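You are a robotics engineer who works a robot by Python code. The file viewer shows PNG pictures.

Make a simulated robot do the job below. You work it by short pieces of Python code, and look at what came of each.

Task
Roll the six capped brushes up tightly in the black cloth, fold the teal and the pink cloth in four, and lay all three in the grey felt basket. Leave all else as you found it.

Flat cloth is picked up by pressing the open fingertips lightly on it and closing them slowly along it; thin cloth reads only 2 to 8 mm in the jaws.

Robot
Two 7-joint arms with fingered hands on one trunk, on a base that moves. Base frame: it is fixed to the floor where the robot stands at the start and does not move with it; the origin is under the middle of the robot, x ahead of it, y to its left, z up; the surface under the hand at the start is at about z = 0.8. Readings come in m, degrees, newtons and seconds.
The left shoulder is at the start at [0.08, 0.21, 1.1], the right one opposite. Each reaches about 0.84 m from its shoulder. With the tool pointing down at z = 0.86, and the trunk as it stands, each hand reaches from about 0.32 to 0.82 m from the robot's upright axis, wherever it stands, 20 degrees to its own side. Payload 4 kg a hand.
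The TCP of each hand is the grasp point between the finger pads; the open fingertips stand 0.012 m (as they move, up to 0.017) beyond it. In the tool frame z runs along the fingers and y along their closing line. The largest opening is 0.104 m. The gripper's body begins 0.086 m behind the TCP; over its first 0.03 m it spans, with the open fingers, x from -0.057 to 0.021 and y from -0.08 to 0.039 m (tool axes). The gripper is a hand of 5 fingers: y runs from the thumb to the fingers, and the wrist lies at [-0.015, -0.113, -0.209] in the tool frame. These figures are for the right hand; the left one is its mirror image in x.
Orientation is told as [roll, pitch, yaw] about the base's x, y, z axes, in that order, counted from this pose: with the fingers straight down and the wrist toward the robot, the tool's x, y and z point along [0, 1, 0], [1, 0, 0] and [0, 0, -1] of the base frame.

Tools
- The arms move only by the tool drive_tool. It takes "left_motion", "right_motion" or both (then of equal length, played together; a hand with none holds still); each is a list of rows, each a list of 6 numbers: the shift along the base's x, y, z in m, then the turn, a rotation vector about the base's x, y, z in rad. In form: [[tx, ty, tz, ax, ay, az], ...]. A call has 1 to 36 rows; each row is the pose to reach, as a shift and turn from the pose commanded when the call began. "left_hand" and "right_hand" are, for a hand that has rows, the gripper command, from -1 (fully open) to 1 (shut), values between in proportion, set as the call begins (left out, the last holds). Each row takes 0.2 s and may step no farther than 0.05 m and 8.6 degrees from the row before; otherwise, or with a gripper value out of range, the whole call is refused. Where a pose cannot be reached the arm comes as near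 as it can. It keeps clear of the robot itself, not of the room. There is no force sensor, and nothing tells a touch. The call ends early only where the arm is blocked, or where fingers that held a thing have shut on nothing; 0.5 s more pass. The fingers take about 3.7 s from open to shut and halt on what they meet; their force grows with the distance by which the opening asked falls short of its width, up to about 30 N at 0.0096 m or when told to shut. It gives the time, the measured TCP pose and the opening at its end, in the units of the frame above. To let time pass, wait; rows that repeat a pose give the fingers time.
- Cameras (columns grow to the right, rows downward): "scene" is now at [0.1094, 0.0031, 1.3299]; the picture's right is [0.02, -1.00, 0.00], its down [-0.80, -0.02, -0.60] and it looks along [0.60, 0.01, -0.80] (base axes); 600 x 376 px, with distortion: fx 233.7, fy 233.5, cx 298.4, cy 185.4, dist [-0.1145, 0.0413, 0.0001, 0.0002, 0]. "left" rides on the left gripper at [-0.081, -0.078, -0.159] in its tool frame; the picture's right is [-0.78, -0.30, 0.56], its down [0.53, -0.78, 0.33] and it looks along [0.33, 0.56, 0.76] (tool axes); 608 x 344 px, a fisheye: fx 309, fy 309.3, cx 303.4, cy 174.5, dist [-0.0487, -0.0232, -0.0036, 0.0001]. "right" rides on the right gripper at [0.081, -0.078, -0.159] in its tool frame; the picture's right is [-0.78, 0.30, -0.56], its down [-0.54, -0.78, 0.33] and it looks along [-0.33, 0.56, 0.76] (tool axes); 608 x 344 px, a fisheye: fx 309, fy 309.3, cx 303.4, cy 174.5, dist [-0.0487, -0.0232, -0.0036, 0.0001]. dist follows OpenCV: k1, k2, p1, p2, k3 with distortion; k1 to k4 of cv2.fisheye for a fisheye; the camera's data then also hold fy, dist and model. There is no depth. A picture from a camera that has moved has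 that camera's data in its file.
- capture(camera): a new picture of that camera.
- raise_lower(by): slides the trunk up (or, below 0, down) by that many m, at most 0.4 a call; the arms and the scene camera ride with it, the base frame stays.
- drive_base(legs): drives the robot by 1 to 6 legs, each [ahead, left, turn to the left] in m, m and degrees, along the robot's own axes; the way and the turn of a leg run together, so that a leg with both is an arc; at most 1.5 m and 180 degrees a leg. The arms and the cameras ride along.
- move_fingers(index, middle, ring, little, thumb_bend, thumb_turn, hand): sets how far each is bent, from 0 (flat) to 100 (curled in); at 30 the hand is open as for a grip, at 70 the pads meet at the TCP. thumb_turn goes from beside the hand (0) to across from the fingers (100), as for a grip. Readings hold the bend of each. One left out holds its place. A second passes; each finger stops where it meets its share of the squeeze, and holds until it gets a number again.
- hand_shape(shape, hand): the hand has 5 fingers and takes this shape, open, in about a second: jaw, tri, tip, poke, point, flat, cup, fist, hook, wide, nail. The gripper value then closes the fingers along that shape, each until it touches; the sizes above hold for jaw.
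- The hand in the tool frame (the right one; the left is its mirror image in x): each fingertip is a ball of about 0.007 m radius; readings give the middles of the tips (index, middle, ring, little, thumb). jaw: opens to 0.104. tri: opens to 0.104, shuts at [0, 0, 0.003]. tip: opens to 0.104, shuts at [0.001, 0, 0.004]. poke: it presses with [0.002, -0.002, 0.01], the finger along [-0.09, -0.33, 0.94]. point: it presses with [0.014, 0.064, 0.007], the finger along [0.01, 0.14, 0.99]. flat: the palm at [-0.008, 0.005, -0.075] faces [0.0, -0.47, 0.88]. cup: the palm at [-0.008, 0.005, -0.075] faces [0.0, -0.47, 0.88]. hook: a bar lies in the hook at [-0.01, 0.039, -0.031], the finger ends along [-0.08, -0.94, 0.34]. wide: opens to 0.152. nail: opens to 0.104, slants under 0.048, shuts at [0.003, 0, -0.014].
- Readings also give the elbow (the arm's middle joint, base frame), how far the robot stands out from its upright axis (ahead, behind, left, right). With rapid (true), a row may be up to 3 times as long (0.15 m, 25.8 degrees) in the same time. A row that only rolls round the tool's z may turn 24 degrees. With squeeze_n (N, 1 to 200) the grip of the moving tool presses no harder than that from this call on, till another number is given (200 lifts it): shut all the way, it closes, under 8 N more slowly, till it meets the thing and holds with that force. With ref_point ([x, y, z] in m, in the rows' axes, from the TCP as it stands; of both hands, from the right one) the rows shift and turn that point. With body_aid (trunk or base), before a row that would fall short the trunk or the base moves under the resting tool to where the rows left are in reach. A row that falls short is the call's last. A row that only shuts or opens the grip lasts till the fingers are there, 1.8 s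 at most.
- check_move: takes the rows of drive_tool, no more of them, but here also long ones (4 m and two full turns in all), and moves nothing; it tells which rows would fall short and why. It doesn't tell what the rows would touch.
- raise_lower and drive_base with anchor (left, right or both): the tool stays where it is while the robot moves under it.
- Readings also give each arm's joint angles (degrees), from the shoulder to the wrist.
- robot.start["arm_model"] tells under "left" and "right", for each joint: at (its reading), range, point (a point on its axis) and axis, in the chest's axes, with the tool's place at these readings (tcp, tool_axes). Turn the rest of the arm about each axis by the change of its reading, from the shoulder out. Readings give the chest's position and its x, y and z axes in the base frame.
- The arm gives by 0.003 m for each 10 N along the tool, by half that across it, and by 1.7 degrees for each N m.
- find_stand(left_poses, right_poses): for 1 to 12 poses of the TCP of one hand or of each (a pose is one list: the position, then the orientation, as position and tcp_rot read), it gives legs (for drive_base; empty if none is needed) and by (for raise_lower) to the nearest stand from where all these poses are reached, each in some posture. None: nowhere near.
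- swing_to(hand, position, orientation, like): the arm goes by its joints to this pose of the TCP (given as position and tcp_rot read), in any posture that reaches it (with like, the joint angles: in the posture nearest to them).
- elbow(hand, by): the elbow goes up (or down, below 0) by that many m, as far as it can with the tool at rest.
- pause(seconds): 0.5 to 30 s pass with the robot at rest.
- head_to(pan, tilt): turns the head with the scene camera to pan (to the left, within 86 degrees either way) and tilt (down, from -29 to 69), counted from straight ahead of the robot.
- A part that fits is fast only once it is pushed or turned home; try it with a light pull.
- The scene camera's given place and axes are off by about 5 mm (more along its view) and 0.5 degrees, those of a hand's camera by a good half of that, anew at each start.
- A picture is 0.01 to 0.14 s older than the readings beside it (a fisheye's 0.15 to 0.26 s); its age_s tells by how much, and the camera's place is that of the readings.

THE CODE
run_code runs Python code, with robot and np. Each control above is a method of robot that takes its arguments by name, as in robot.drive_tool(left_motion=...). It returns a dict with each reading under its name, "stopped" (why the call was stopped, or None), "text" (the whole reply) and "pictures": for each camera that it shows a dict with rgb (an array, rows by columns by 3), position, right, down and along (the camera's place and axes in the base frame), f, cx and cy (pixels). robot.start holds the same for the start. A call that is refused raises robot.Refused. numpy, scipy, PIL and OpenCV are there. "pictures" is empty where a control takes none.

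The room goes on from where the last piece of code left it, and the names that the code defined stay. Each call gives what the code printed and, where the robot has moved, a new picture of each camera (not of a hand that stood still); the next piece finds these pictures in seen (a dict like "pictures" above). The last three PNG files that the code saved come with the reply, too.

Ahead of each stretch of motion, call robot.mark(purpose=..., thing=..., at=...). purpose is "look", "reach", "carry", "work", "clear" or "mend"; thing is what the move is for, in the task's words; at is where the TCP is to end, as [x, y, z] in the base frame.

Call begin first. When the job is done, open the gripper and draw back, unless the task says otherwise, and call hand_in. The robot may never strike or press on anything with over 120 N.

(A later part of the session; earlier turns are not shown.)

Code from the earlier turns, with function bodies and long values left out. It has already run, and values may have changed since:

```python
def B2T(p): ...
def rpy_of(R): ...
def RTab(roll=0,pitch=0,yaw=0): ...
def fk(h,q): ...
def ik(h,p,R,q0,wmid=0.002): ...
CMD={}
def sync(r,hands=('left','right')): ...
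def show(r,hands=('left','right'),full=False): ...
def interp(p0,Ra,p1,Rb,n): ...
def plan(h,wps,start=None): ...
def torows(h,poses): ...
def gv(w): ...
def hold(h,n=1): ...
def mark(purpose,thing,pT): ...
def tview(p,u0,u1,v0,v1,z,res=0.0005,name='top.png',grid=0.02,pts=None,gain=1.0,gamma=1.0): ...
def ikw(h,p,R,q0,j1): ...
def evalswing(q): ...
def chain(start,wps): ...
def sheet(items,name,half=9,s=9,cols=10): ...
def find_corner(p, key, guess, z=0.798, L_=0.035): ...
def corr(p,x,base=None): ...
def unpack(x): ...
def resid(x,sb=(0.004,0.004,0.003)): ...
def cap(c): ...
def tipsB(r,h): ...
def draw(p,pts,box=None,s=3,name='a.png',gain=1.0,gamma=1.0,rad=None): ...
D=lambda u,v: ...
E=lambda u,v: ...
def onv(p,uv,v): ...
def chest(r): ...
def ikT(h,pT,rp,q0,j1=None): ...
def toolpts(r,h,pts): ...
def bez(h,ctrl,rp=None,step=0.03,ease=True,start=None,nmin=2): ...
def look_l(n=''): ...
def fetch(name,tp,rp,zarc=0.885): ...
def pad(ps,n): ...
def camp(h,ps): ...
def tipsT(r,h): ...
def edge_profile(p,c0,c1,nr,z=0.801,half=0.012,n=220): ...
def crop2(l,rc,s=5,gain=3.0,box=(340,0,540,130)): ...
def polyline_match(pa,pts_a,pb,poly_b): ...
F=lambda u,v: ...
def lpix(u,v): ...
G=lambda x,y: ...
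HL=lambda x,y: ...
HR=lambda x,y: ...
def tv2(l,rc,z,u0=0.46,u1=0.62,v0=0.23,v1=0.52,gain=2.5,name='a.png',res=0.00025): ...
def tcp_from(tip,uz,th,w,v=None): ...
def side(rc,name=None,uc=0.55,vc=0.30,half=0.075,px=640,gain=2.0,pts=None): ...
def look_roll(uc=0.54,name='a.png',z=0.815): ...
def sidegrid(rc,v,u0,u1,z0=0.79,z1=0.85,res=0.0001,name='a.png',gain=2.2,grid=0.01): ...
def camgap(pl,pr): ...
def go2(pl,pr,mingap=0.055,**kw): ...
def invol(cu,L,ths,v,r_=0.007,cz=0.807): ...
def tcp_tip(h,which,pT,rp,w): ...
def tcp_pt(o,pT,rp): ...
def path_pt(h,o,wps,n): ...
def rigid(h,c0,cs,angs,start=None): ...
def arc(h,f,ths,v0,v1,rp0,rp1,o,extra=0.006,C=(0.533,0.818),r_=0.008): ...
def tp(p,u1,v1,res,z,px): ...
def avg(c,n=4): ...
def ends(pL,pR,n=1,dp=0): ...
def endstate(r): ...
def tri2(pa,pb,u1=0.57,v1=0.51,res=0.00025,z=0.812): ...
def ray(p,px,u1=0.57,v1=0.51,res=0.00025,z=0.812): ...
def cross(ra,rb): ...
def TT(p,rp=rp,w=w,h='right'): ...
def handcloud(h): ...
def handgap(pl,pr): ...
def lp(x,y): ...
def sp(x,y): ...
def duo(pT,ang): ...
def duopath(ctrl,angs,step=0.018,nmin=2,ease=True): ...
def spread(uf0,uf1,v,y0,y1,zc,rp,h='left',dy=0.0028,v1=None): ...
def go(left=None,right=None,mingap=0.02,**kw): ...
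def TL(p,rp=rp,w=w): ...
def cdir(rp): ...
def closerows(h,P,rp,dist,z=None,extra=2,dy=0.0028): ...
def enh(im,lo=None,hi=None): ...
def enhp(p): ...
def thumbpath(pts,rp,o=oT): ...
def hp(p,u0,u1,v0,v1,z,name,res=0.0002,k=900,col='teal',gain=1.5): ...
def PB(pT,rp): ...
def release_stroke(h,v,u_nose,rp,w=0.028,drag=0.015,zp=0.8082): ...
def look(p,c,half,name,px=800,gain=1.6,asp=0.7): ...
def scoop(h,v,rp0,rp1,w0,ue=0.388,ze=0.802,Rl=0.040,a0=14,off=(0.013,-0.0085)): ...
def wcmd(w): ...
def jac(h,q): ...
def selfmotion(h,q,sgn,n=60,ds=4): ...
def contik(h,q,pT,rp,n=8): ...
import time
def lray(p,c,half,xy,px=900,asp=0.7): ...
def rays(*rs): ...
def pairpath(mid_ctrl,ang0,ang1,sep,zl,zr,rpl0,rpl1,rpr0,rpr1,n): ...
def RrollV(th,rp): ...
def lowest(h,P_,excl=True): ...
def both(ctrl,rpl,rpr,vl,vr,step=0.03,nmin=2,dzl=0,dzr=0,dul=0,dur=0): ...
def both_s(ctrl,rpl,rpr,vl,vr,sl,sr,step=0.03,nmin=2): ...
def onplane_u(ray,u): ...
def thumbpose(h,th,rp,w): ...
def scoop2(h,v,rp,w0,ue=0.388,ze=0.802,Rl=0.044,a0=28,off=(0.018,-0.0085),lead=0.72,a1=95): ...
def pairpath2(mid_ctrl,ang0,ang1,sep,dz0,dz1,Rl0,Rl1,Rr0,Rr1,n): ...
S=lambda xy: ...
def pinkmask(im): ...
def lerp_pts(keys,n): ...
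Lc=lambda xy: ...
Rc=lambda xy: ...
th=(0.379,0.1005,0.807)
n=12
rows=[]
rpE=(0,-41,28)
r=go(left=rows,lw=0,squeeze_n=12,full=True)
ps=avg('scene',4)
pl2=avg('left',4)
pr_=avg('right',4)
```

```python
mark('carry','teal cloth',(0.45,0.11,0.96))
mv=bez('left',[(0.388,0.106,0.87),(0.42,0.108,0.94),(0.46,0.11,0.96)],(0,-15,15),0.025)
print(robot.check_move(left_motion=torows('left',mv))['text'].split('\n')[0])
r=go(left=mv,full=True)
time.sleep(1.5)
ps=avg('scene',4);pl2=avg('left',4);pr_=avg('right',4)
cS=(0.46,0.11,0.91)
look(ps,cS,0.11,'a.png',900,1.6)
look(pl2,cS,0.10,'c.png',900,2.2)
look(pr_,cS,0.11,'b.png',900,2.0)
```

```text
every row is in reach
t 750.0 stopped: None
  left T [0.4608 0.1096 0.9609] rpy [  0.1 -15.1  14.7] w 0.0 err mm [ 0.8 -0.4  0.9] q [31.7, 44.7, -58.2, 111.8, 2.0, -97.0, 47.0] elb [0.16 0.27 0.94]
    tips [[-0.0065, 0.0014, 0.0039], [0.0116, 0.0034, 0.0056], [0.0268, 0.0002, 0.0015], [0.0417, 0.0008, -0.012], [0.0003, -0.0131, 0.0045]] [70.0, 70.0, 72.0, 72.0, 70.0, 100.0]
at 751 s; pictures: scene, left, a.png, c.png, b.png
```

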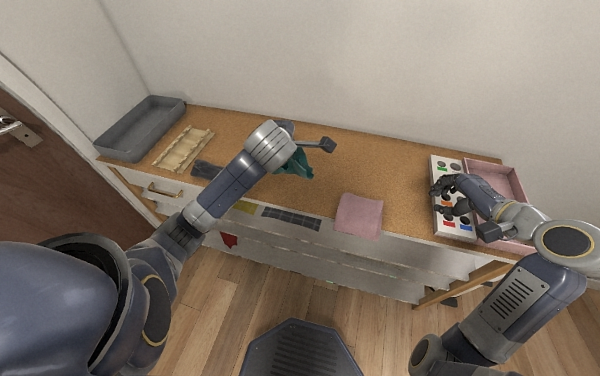

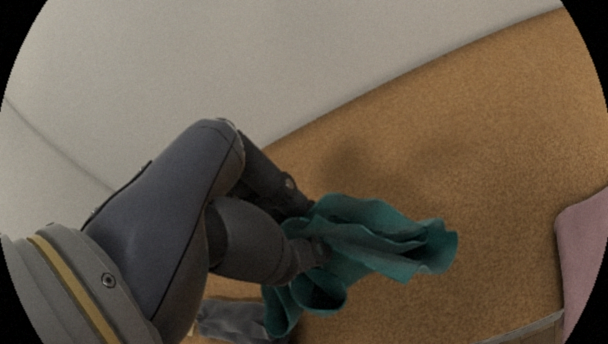

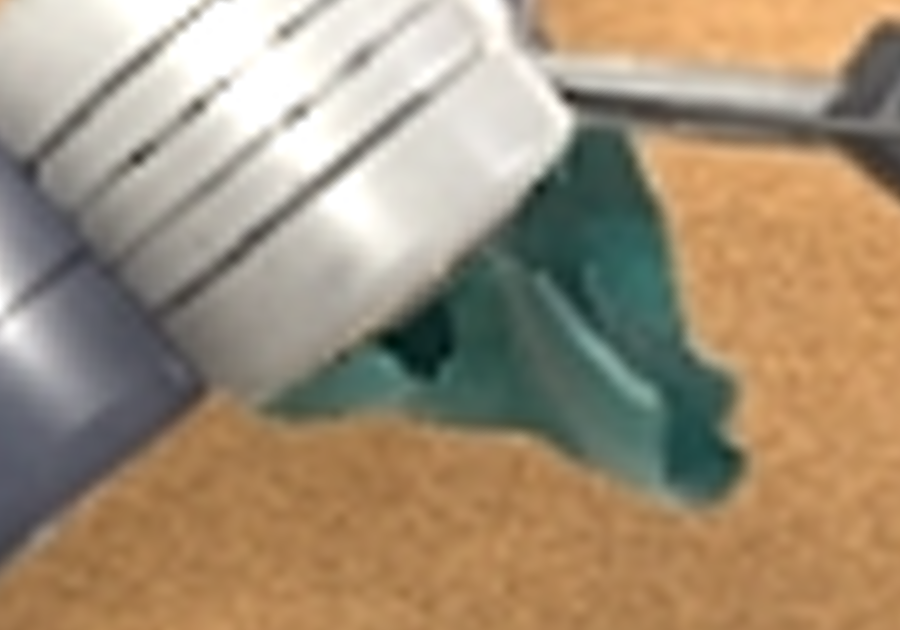

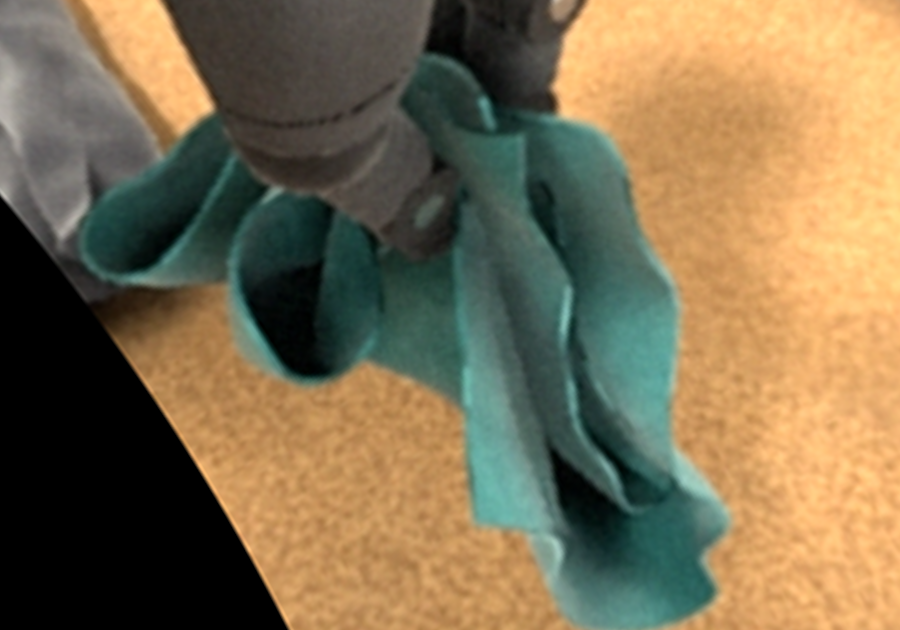

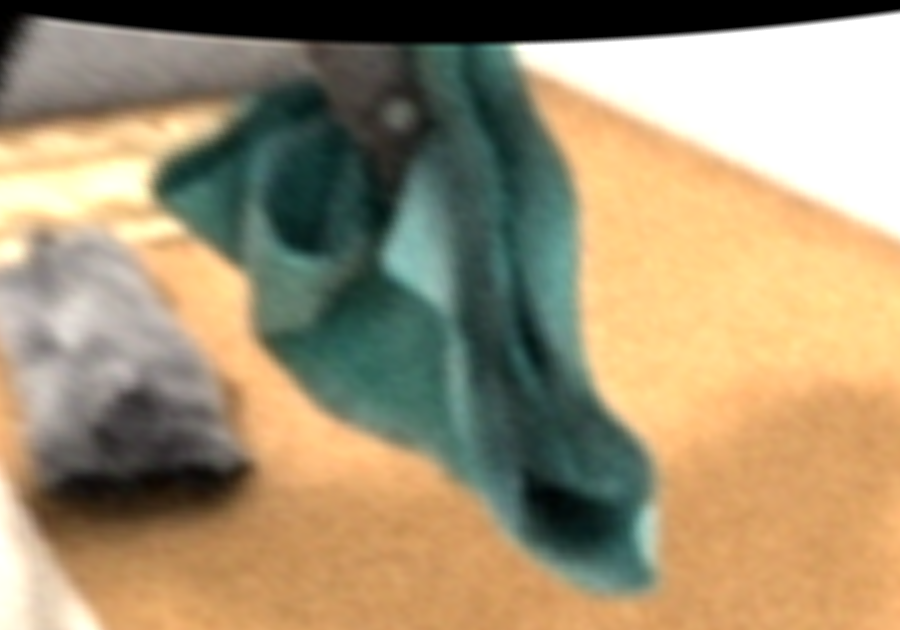

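```python
S=lambda xy:lray(ps,cS,0.11,xy);Lc=lambda xy:lray(pl2,cS,0.10,xy);Rc=lambda xy:lray(pr_,cS,0.11,xy)
print('fold right end',rays(S((700,505)),Lc((650,628)),Rc((640,592))))
print('top crease end',rays(Lc((85,250)),Rc((157,190))))
print('bottom crease end',rays(Lc((310,380)),Rc((305,255)),S((428,380))))
print('bottom outer corner',rays(Lc((475,522)),Rc((385,268))))
print('top outer corner',rays(Lc((675,300)),Rc((575,190))))
print('far-left corner',rays(S((260,408)),Rc((262,340))))
print(tipsT(r,'left').round(3))
look(pl2,(0.46,0.09,0.92),0.09,'a.png',1000,2.4,asp=0.9)
```

```text
fold right end (array([0.4644, 0.0407, 0.8632]), [0.0041, 0.0037, 0.0069])
top crease end (array([0.401 , 0.1503, 0.9396]), [0.0002, 0.0002])
bottom crease end (array([0.4175, 0.0996, 0.9362]), [0.0006, 0.0005, 0.0008])
bottom outer corner (array([0.4167, 0.0544, 0.9494]), [0.0015, 0.0015])
top outer corner (array([0.4659, 0.0609, 0.9567]), [0.0017, 0.0017])
far-left corner (array([0.4261, 0.1471, 0.8966]), [0.0006, 0.0006])
[[0.465 0.104 0.957]
 [0.462 0.122 0.956]
 [0.455 0.136 0.96 ]
 [0.448 0.149 0.973]
 [0.45  0.107 0.953]]
at 751 s; pictures: a.png
```

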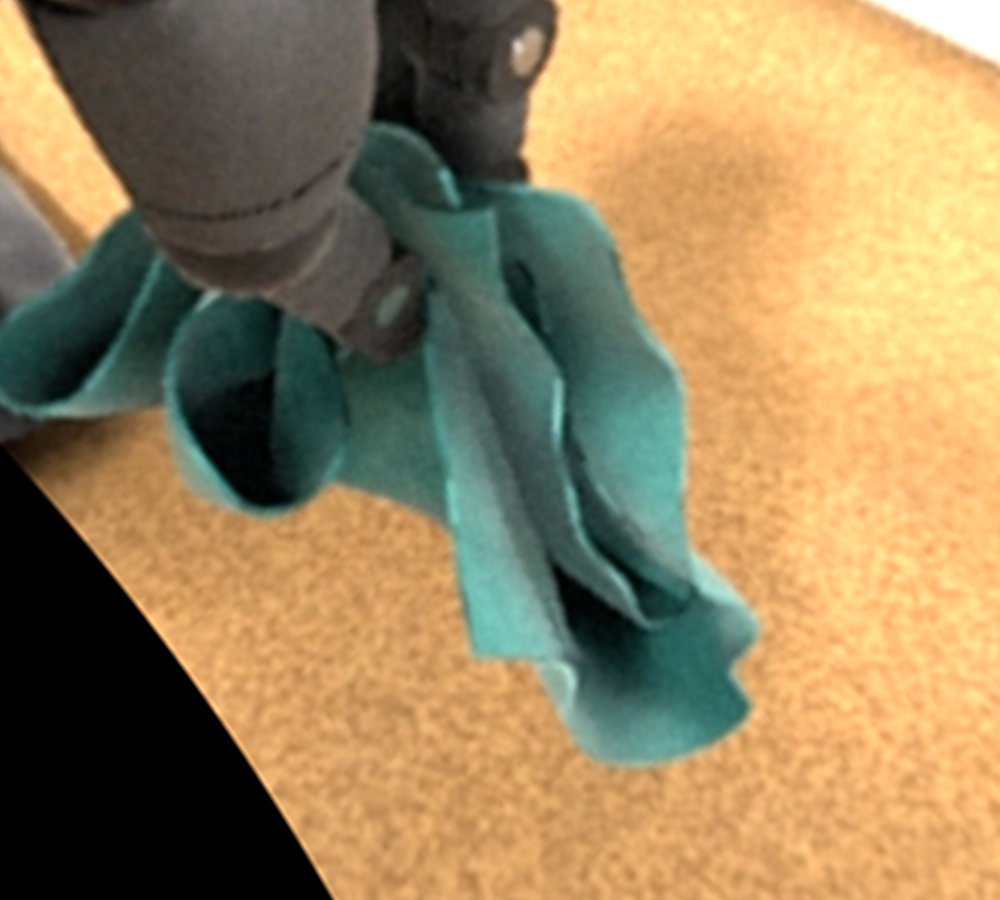

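```python
rpE=(0,-41,6)
mv=bez('left',[(0.50,0.125,0.95),(0.505,0.125,0.885),(0.45,0.115,0.845),(0.392,0.100,0.822)],rpE,0.022)
print(len(mv),robot.check_move(left_motion=torows('left',mv))['text'].split('\n')[0],lowest('left',mv).round(3))
mark('mend','teal cloth',(0.392,0.10,0.822))
r=go(left=mv,full=True)
time.sleep(0.8)
ps=avg('scene',4);pl2=avg('left',4);pr_=avg('right',4)
tview(ps,0.30,0.52,-0.02,0.26,0.81,0.0004,'a.png',0.02,gain=1.4)
look(pl2,(0.385,0.10,0.805),0.085,'c.png',1000,2.6)
look(pr_,(0.41,0.09,0.81),0.095,'b.png',900,2.0)
```

```text
12 every row is in reach [0.965 0.956 0.94  0.918 0.896 0.875 0.856 0.841 0.828 0.819 0.812 0.808]
t 754.1 stopped: None
  left T [0.3918 0.0995 0.8225] rpy [ -0.2 -41.1   6.2] w 0.0 err mm [-0.2 -0.5  0.5] q [89.2, 34.8, -139.3, 110.3, -58.4, -57.6, 91.0] elb [-0.01  0.33  0.92]
    tips [[-0.0065, 0.0014, 0.0039], [0.0116, 0.0034, 0.0056], [0.0268, 0.0002, 0.0015], [0.0417, 0.0008, -0.012], [0.0003, -0.0131, 0.0045]] [70.0, 70.0, 72.0, 72.0, 70.0, 100.0]
at 754 s; pictures: scene, left, a.png, c.png, b.png
```

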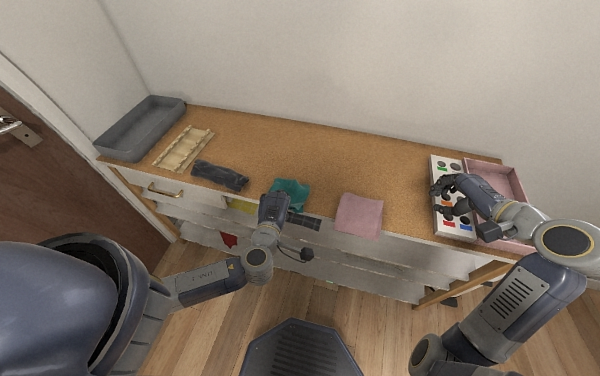

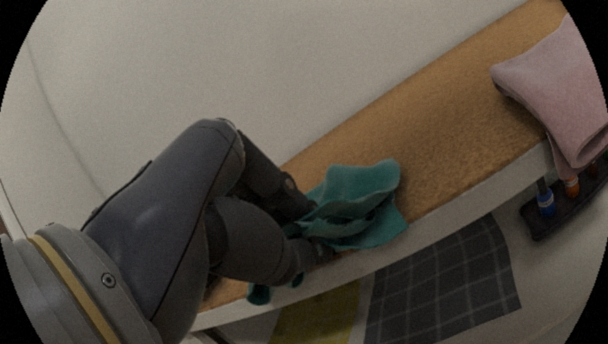

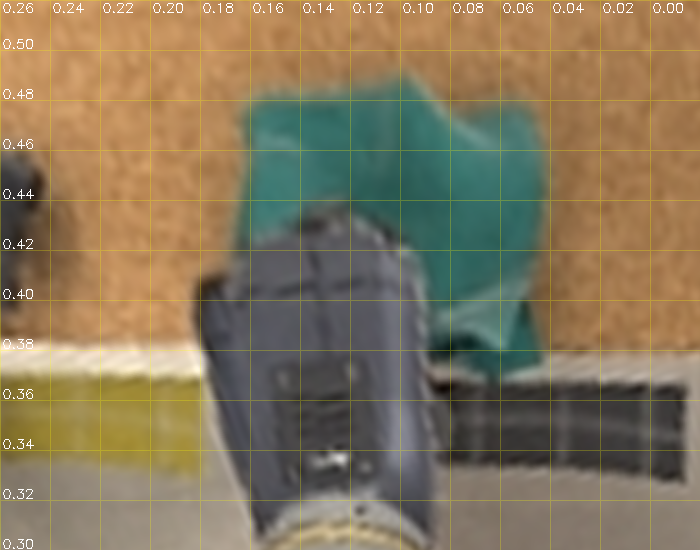

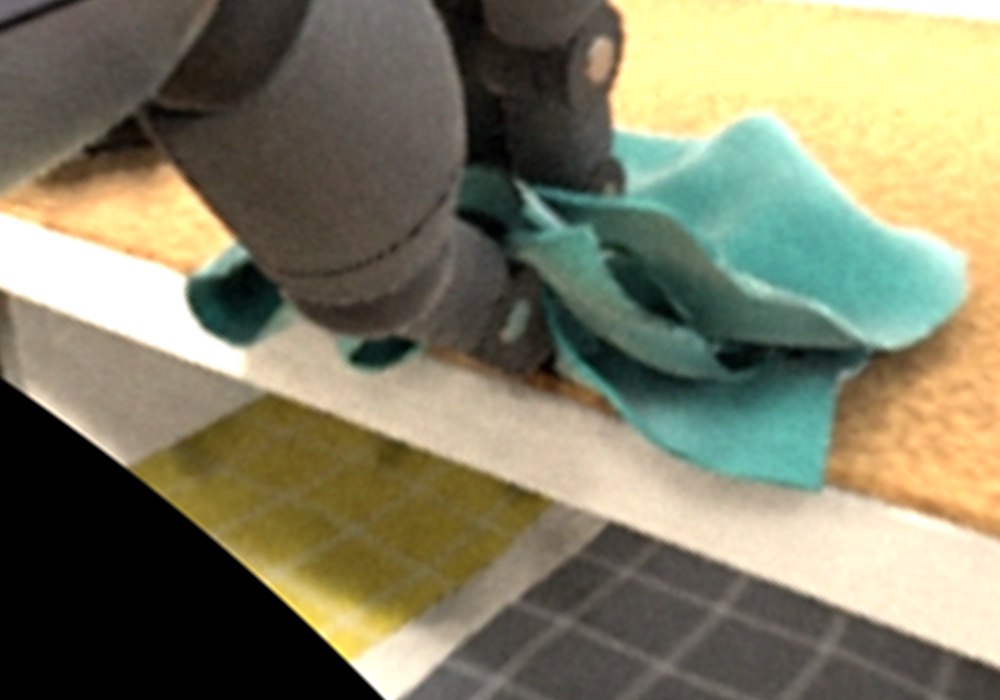

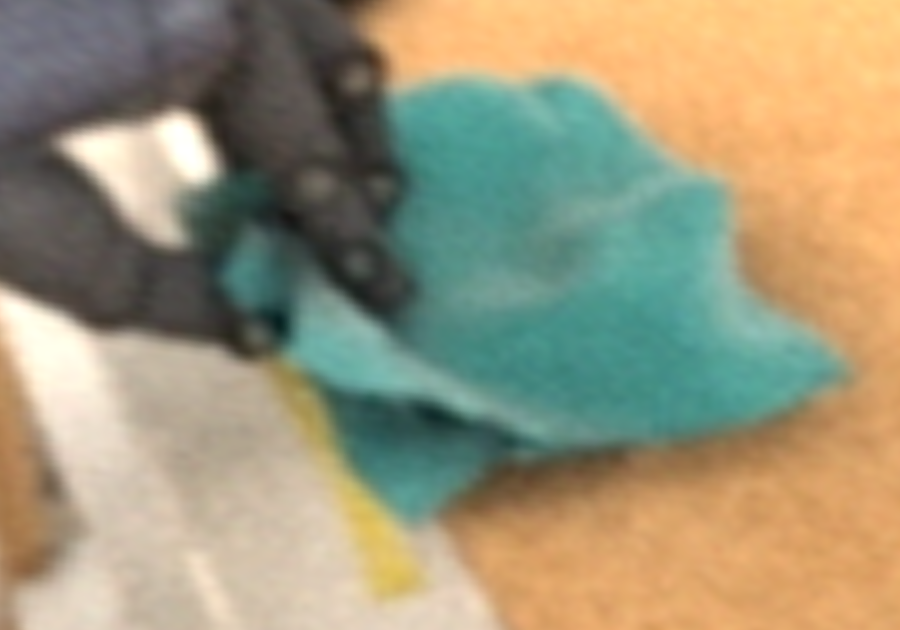

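```python
r=go(left=plan('left',[((0.380,0.099,0.818),rpE,0.007)]),quiet=True)
t0=tipsT(r,'left')[4];print(t0)
keys=[(0,t0[0]+0.002,t0[1],t0[2]+0.002),(3,t0[0]+0.002,t0[1],t0[2]),(6,0.372,t0[1],0.797),(9,0.364,t0[1]-0.002,0.786),(12,0.348,t0[1]-0.006,0.775),(13,0.343,t0[1]-0.008,0.773)]
Q=lerp_pts(keys,13);wE=0.075
rows=[thumbpose('left',q,rpE,min(wE,0.0056*(i+1))) for i,q in enumerate(Q)]
print([B2T(p+R@np.array((0,min(wE,0.0056*(i+1))/2+0.0075,0.004))).round(3)[[0,2]].tolist() for i,(p,R) in enumerate(rows)])
r=go(left=rows,lw=wE,full=True)
time.sleep(0.8)
ps=avg('scene',5);pl2=avg('left',5);pr_=avg('right',6)
tview(ps,0.30,0.52,-0.02,0.26,0.81,0.0004,'a.png',0.02,gain=1.4)
look(pl2,(0.385,0.09,0.80),0.08,'c.png',1000,2.6)
look(pr_,(0.41,0.09,0.81),0.095,'b.png',900,2.0)
```

```text
[0.3736 0.0987 0.8073]
[[0.392, 0.822], [0.396, 0.825], [0.4, 0.828], [0.403, 0.828], [0.406, 0.828], [0.41, 0.828], [0.411, 0.828], [0.413, 0.828], [0.414, 0.828], [0.413, 0.828], [0.412, 0.828], [0.411, 0.829], [0.41, 0.83]]
t 758.1 stopped: None
  left T [0.3745 0.0941 0.8051] rpy [ -0.2 -41.    6.2] w 0.0766 err mm [0.2 0.1 0.7] q [84.8, 37.8, -143.5, 108.9, -60.7, -64.0, 98.1] elb [0.01 0.35 0.93]
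    tips [[-0.0055, 0.0437, 0.0052], [0.0113, 0.0447, 0.0051], [0.028, 0.0451, 0.0001], [0.0411, 0.0447, -0.0135], [0.0, -0.0463, 0.0029]] [41.0, 41.0, 41.0, 42.0, 41.0, 99.0]
at 758 s; pictures: scene, left, a.png, c.png, b.png
```

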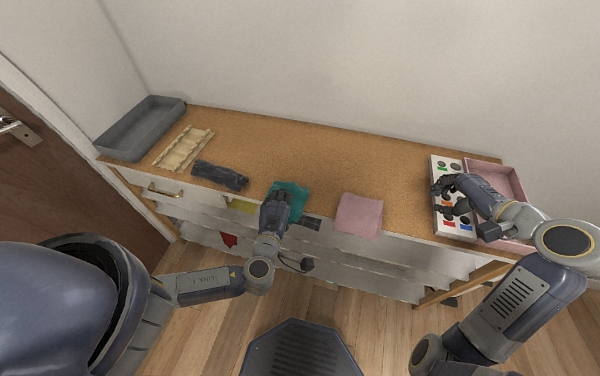

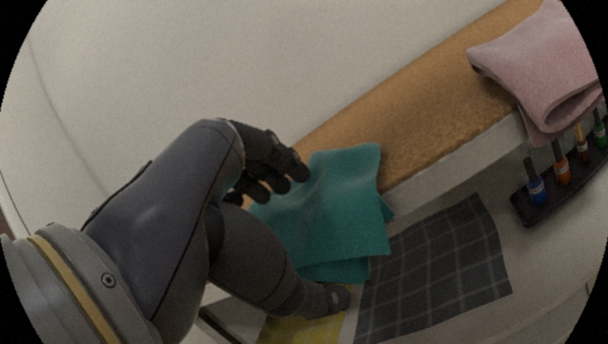

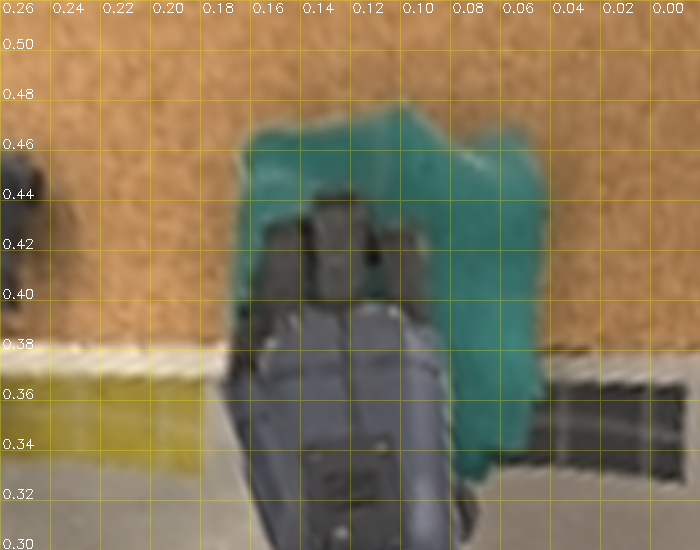

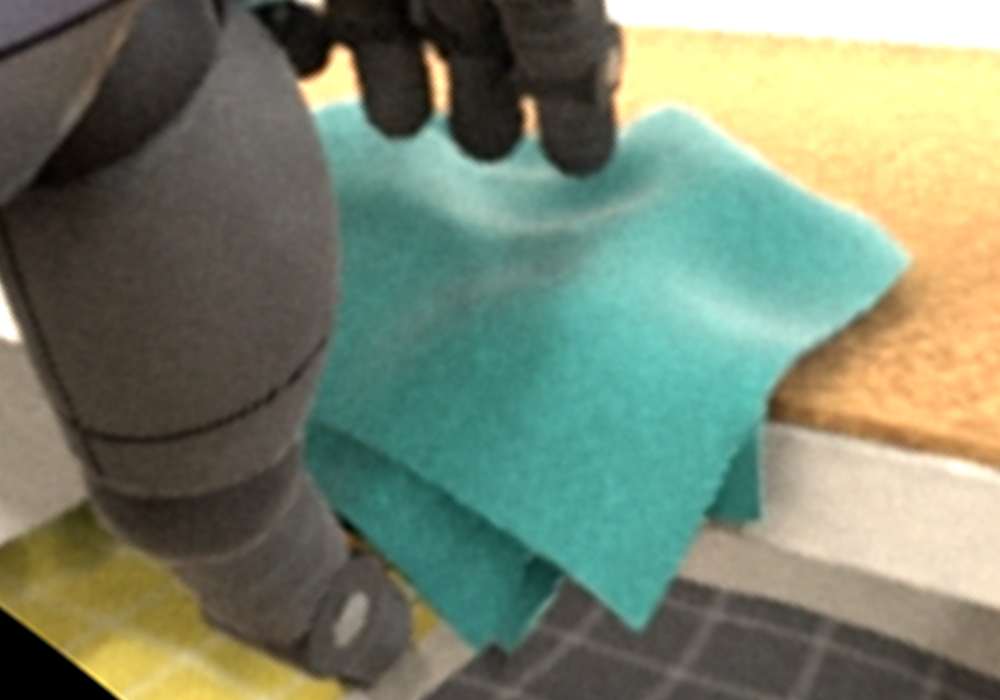

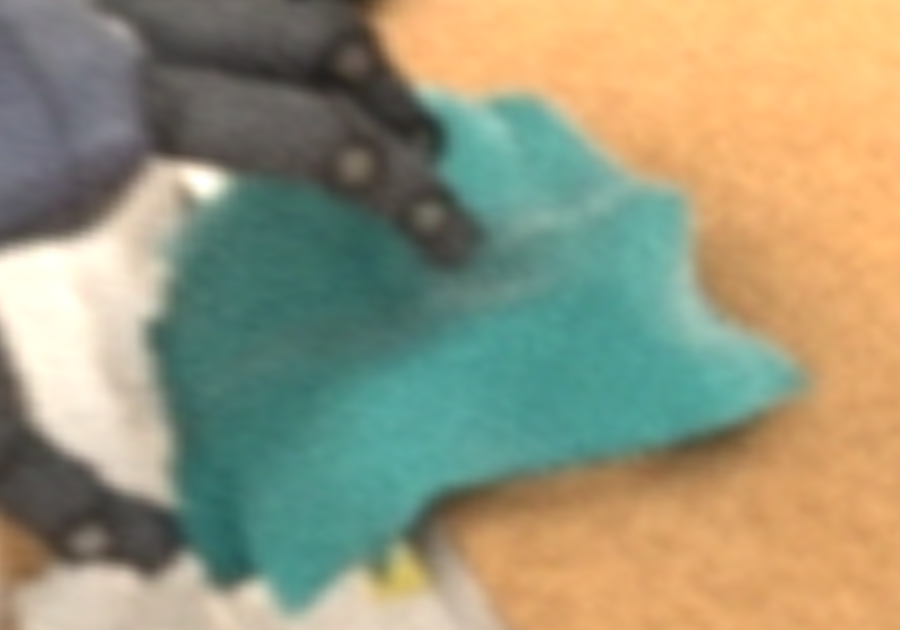

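```python
Lc=lambda xy:lray(pl2,(0.385,0.09,0.80),0.08,xy,px=1000);Rc=lambda xy:lray(pr_,(0.41,0.09,0.81),0.095,xy)
print('top outer',rays(Lc((637,630)),Rc((297,612))))
print('top inner',rays(Lc((487,648)),Rc((222,586))))
print('bottom inner',rays(Lc((510,652)),Rc((240,583))))
print('bottom outer',[onplane_u(Lc((760,520)),u).tolist() for u in (0.365,0.372,0.38)])
print('fold right',rays(Lc((908,262)),Rc((810,380))),'ridge',rays(Lc((675,105)),Rc((682,192))))
print('top outer hem',rays(Lc((320,425)),Rc((200,400))))
look(pl2,(0.385,0.14,0.80),0.08,'a.png',900,2.6)
```

```text
top outer (array([0.3611, 0.0544, 0.7732]), [0.0001, 0.0001])
top inner (array([0.351 , 0.0724, 0.7695]), [0.0005, 0.0005])
bottom inner (array([0.3545, 0.0712, 0.7684]), [0.0007, 0.0007])
bottom outer [[0.365, 0.0394, 0.7928], [0.372, 0.0415, 0.7888], [0.38, 0.0438, 0.7842]]
fold right (array([0.4742, 0.0474, 0.7996]), [0.0028, 0.0028]) ridge (array([0.4663, 0.094 , 0.8252]), [0.0009, 0.0009])
top outer hem (array([0.3583, 0.1053, 0.7931]), [0.0009, 0.0009])
at 758 s; pictures: a.png
```

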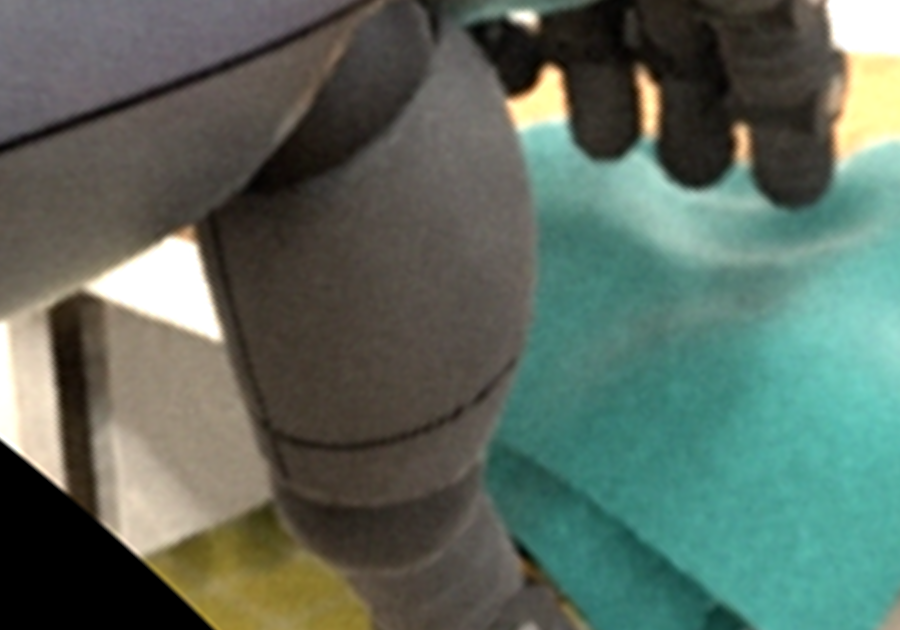

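```python
rp1=(0,-50,2);wE=0.084
pre=[thumbpose('left',t,rp,w) for t,rp,w in (((0.340,0.088,0.767),(0,-44,5),0.081),((0.342,0.085,0.759),(0,-48,3),0.084),((0.353,0.084,0.755),rp1,0.084),((0.366,0.084,0.757),rp1,0.084))]
keys=[(0,0.366,0.084,0.757),(3,0.366,0.084,0.770),(6,0.363,0.084,0.783),(9,0.359,0.084,0.795),(11,0.357,0.084,0.801),(18,0.357,0.084,0.803)]
Q=lerp_pts(keys,16)
rows=[thumbpose('left',q,rp1,max(0,wE-0.0056*(i+1))) for i,q in enumerate(Q)]
print([B2T(p+R@np.array((0,max(0,wE-0.0056*(i+1))/2+0.0075,0.004))).round(3)[[0,2]].tolist() for i,(p,R) in enumerate(rows)])
c=robot.check_move(left_motion=torows('left',pre+rows))['text'].split('\n')[0];print(c);assert c.startswith('every')
r=go(left=pre,lw=wE,full=True)
pl2=avg('left',4)
look(pl2,(0.37,0.08,0.785),0.06,'c.png',900,2.6)
```

```text
[[0.427, 0.833], [0.423, 0.833], [0.42, 0.833], [0.415, 0.833], [0.411, 0.833], [0.406, 0.833], [0.401, 0.833], [0.396, 0.832], [0.391, 0.832], [0.387, 0.831], [0.382, 0.829], [0.379, 0.825], [0.375, 0.821], [0.371, 0.817], [0.368, 0.813], [0.368, 0.814]]
left hand would fall short: row 16, 17, 18, 19, 20 (row 16: joint 3 at its end (1 is at the shoulder); short by 0.004 m and 0.0 degrees; another posture of the arm reaches the last pose; with body_aid the robot looks for a place from which the rows are in reach)
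Traceback (most recent call last):
  File "code377", line 8, in <module>
    c=robot.check_move(left_motion=torows('left',pre+rows))['text'].split('\n')[0];print(c);assert c.startswith('every')
                                                                                                   ~~~~~~~~~~~~^^^^^^^^^
AssertionError
at 758 s; pictures: scene
```

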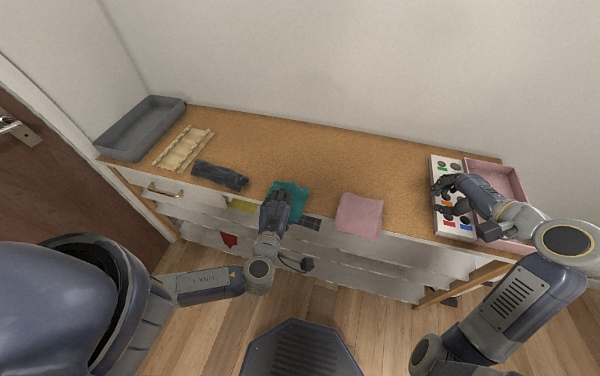

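```python
Q=lerp_pts([(0,0.366,0.084,0.757,-50),(3,0.366,0.084,0.770,-49),(6,0.363,0.084,0.783,-47),(9,0.359,0.084,0.795,-44),(11,0.357,0.084,0.801,-42),(18,0.357,0.084,0.803,-41)],16)
rows=[thumbpose('left',q[:3],(0,q[3],2),max(0,wE-0.0056*(i+1))) for i,q in enumerate(Q)]
print([B2T(p+R@np.array((0,max(0,wE-0.0056*(i+1))/2+0.0075,0.004))).round(3)[[0,2]].tolist() for i,(p,R) in enumerate(rows)])
c=robot.check_move(left_motion=torows('left',pre+rows))['text'].split('\n')[0];print(c);assert c.startswith('every')
r=go(left=pre,lw=wE,full=True)
pl2=avg('left',4)
look(pl2,(0.37,0.08,0.785),0.06,'c.png',900,2.6)
```

```text
[[0.428, 0.832], [0.424, 0.832], [0.421, 0.832], [0.417, 0.831], [0.413, 0.831], [0.409, 0.831], [0.404, 0.83], [0.4, 0.829], [0.395, 0.828], [0.39, 0.827], [0.386, 0.826], [0.382, 0.822], [0.378, 0.819], [0.373, 0.815], [0.369, 0.812], [0.369, 0.812]]
every row is in reach
t 759.3 stopped: None
  left T [0.3961 0.0849 0.7975] rpy [ -0.3 -50.1   2.4] w 0.0842 err mm [ 0.3 -0.1  0.3] q [77.6, 38.5, -142.0, 99.0, -73.2, -64.2, 112.5] elb [0.03 0.35 0.94]
    tips [[-0.006, 0.0487, 0.0045], [0.0105, 0.0478, 0.0033], [0.0283, 0.0501, 0.0001], [0.0416, 0.0456, -0.014], [-0.0003, -0.0499, 0.0027]] [38.0, 38.0, 38.0, 41.0, 37.0, 99.0]
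at 760 s; pictures: scene, left, c.png
```

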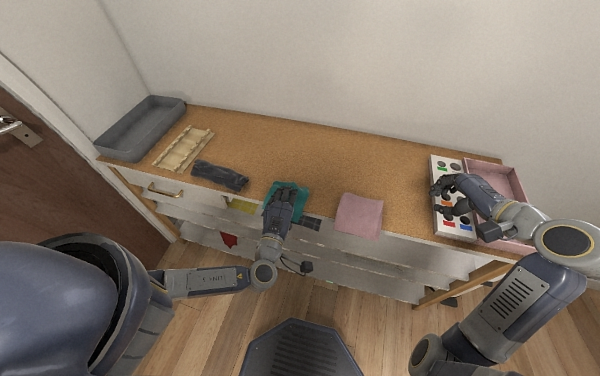

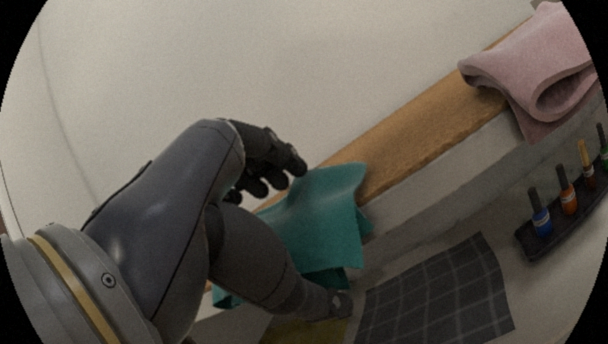

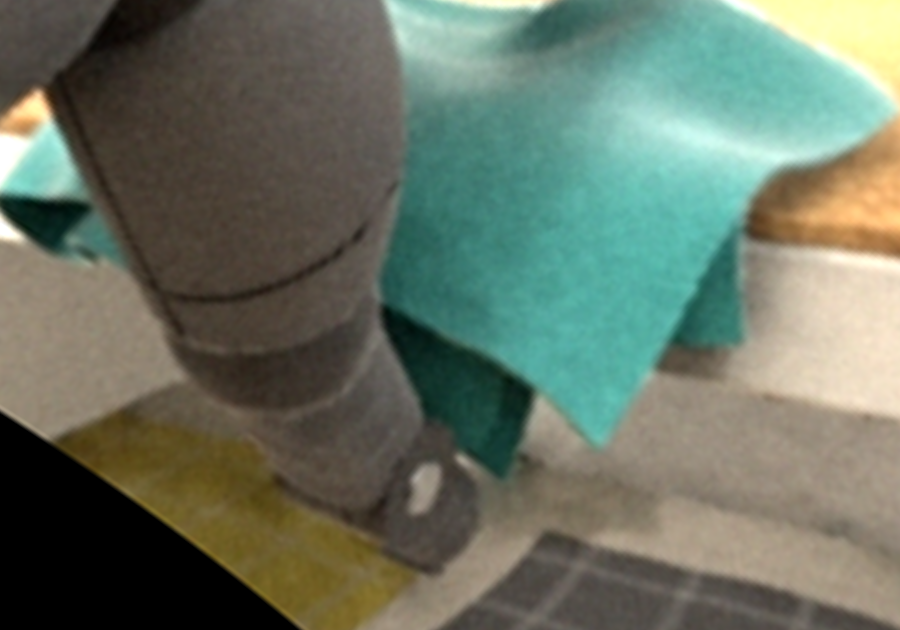

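```python
wE=0.098
pre=[thumbpose('left',t,rp,w) for t,rp,w in (((0.364,0.084,0.751),(0,-50.5,2),0.090),((0.363,0.084,0.745),(0,-51,2),0.096),((0.367,0.084,0.743),(0,-52,2),0.098))]
c=robot.check_move(left_motion=torows('left',pre))['text'].split('\n')[0];print(c);assert c.startswith('every')
r=go(left=pre,lw=wE,full=True);print(tipsT(r,'left').round(4))
pl2=avg('left',4);pr_=avg('right',6)
look(pl2,(0.37,0.08,0.78),0.06,'c.png',900,2.6)
look(pr_,(0.37,0.08,0.78),0.06,'b.png',800,2.0)
```

```text
every row is in reach
t 760.4 stopped: None
  left T [0.3997 0.0847 0.79  ] rpy [ -0.4 -51.8   2.4] w 0.0947 err mm [-0.  -0.5  0.2] q [76.5, 37.5, -141.9, 95.7, -76.2, -65.0, 115.8] elb [0.03 0.34 0.93]
    tips [[-0.0055, 0.0563, 0.0041], [0.0107, 0.0564, 0.0045], [0.028, 0.0569, 0.0003], [0.0429, 0.0536, -0.0173], [0.0001, -0.0557, 0.0023]] [32.0, 32.0, 32.0, 34.0, 35.0, 98.0]
[[0.4379 0.0807 0.8317]
 [0.4377 0.0969 0.8315]
 [0.4341 0.1141 0.8344]
 [0.4177 0.1285 0.8426]
 [0.3671 0.0834 0.7448]]
at 760 s; pictures: scene, left, c.png, b.png
```

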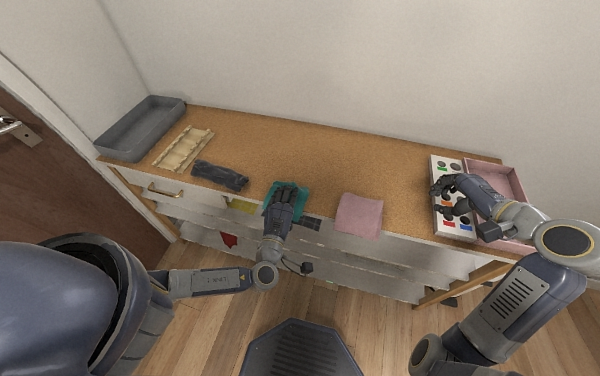

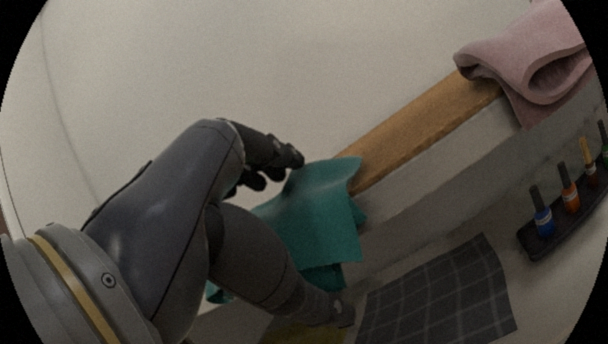

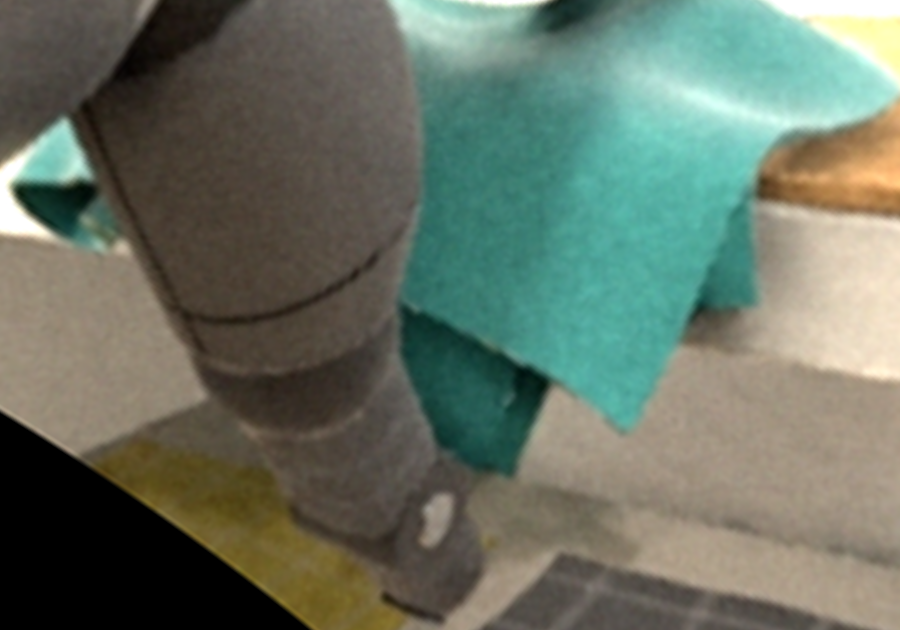

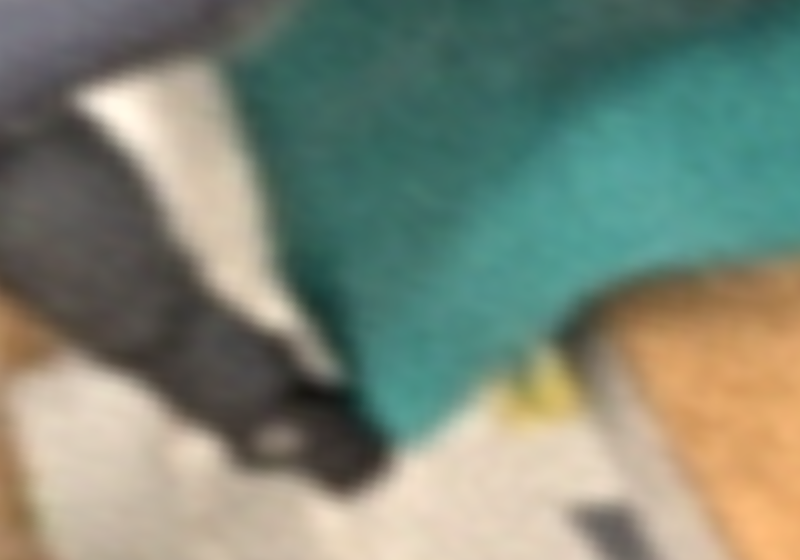

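```python
pre=[thumbpose('left',t,(0,-52,2),0.097) for t in ((0.375,0.084,0.741),(0.385,0.084,0.742))]
Q=lerp_pts([(0,0.385,0.084,0.742,-52),(2,0.383,0.084,0.751,-51.5),(4,0.377,0.084,0.760,-51),(6,0.369,0.084,0.770,-50),(8,0.362,0.084,0.780,-48),(10,0.358,0.084,0.790,-46),(12,0.357,0.084,0.798,-44),(14,0.357,0.084,0.802,-42),(20,0.357,0.084,0.803,-41)],19)
wv=lambda i:max(0,0.097-0.0056*(i+1))
rows=[thumbpose('left',q[:3],(0,q[3],2),wv(i)) for i,q in enumerate(Q)]
print([B2T(p+R@np.array((0,wv(i)/2+0.0075,0.004))).round(3)[[0,2]].tolist() for i,(p,R) in enumerate(rows)])
c=robot.check_move(left_motion=torows('left',pre+rows))['text'].split('\n')[0];print(c);assert c.startswith('every')
r=go(left=pre,quiet=True)
pl2=avg('left',4);look(pl2,(0.37,0.08,0.78),0.06,'a.png',800,2.6)
r=go(left=rows,lw=0,squeeze_n=12,full=True);print(tipsT(r,'left').round(4))
time.sleep(0.5)
pl2=avg('left',4);pr_=avg('right',6)
look(pl2,(0.37,0.08,0.795),0.06,'c.png',900,2.6)
look(pr_,(0.38,0.08,0.80),0.07,'b.png',800,2.0)
```

```text
[[0.451, 0.83], [0.447, 0.83], [0.441, 0.83], [0.434, 0.829], [0.427, 0.83], [0.42, 0.83], [0.414, 0.83], [0.408, 0.83], [0.403, 0.83], [0.398, 0.83], [0.394, 0.829], [0.39, 0.829], [0.387, 0.826], [0.383, 0.824], [0.379, 0.82], [0.375, 0.817], [0.371, 0.813], [0.369, 0.812], [0.369, 0.812]]
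every row is in reach
t 765.3 stopped: None
  left T [0.3615 0.0841 0.8111] rpy [  0.1 -41.5   2. ] w 0.0 err mm [ 0.4 -0.   0.7] q [80.9, 42.5, -145.8, 111.2, -60.7, -66.0, 101.1] elb [0.02 0.36 0.95]
    tips [[-0.0051, 0.0039, 0.0055], [0.0102, 0.0055, 0.0051], [0.0278, 0.0002, 0.0016], [0.0424, 0.0018, -0.0116], [-0.0003, -0.0114, 0.0058]] [68.0, 70.0, 72.0, 72.0, 70.0, 100.0]
[[0.3682 0.0793 0.8096]
 [0.3686 0.0946 0.8109]
 [0.3617 0.112  0.8101]
 [0.3536 0.1263 0.821 ]
 [0.3568 0.0837 0.7992]]
at 765 s; pictures: scene, left, a.png, c.png, b.png
```

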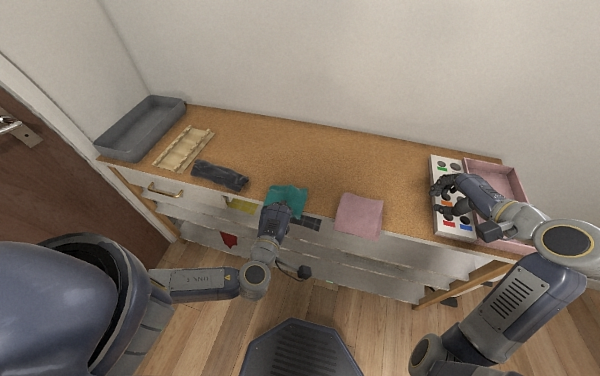

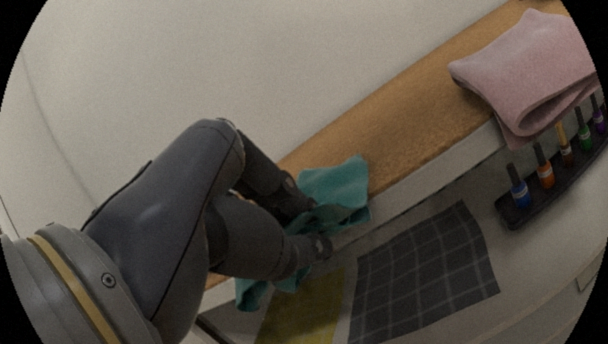

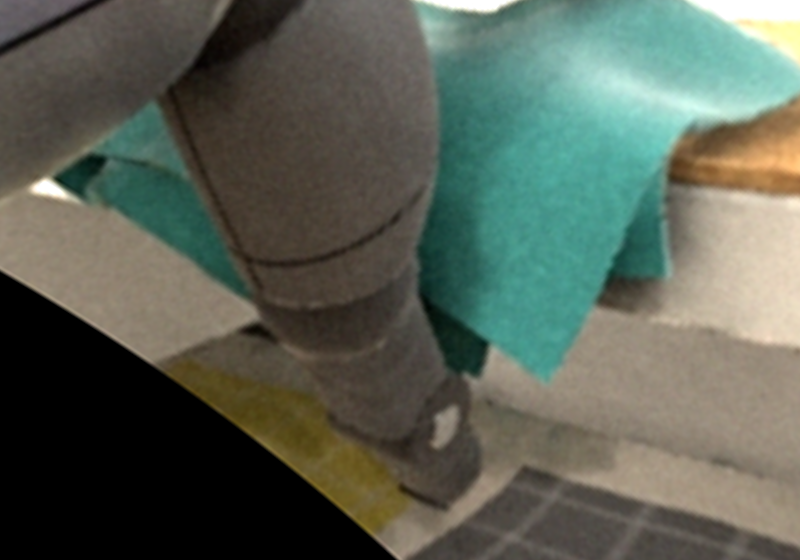

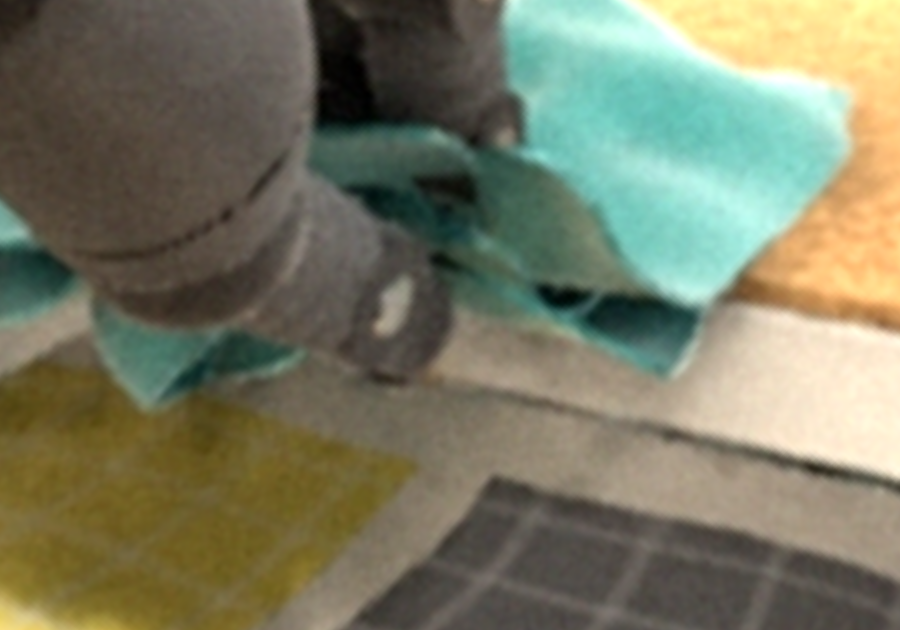

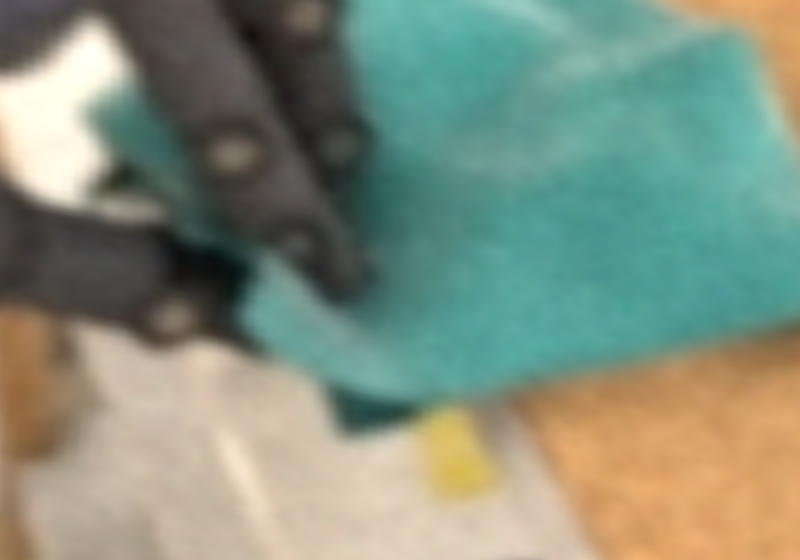

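```python
ps=avg('scene',5);tview(ps,0.30,0.52,-0.02,0.26,0.81,0.0004,'a.png',0.02,gain=1.4)
Lc=lambda xy:lray(pl2,(0.37,0.08,0.795),0.06,xy);Rc=lambda xy:lray(pr_,(0.38,0.08,0.80),0.07,xy,px=800)
print('bottom outer',rays(Lc((670,378)),Rc((345,436))))
p0=B2T(CMD['left'][0])
r=go(left=plan('left',[(p0+[0.002,-0.006,0.002],(0,-41,2),0.01),(p0+[0.008,-0.018,0.004],(0,-41,2),0.015)]))
time.sleep(0.5)
pl2=avg('left',4);pr_=avg('right',6)
look(pl2,(0.37,0.08,0.795),0.07,'c.png',900,2.6)
look(pr_,(0.38,0.08,0.80),0.07,'b.png',800,2.0)
```

```text
bottom outer (array([0.3582, 0.0455, 0.7985]), [0.0001, 0.0001])
t 766.2 stopped: None
  left T [0.3691 0.0662 0.815 ] rpy [ -0.  -40.8   2.2] w 0.0 err mm [0.1 0.1 0.6] q [79.3, 38.3, -142.5, 110.7, -58.9, -65.5, 96.2] elb [0.02 0.35 0.94]
at 766 s; pictures: scene, left, a.png, c.png, b.png
```

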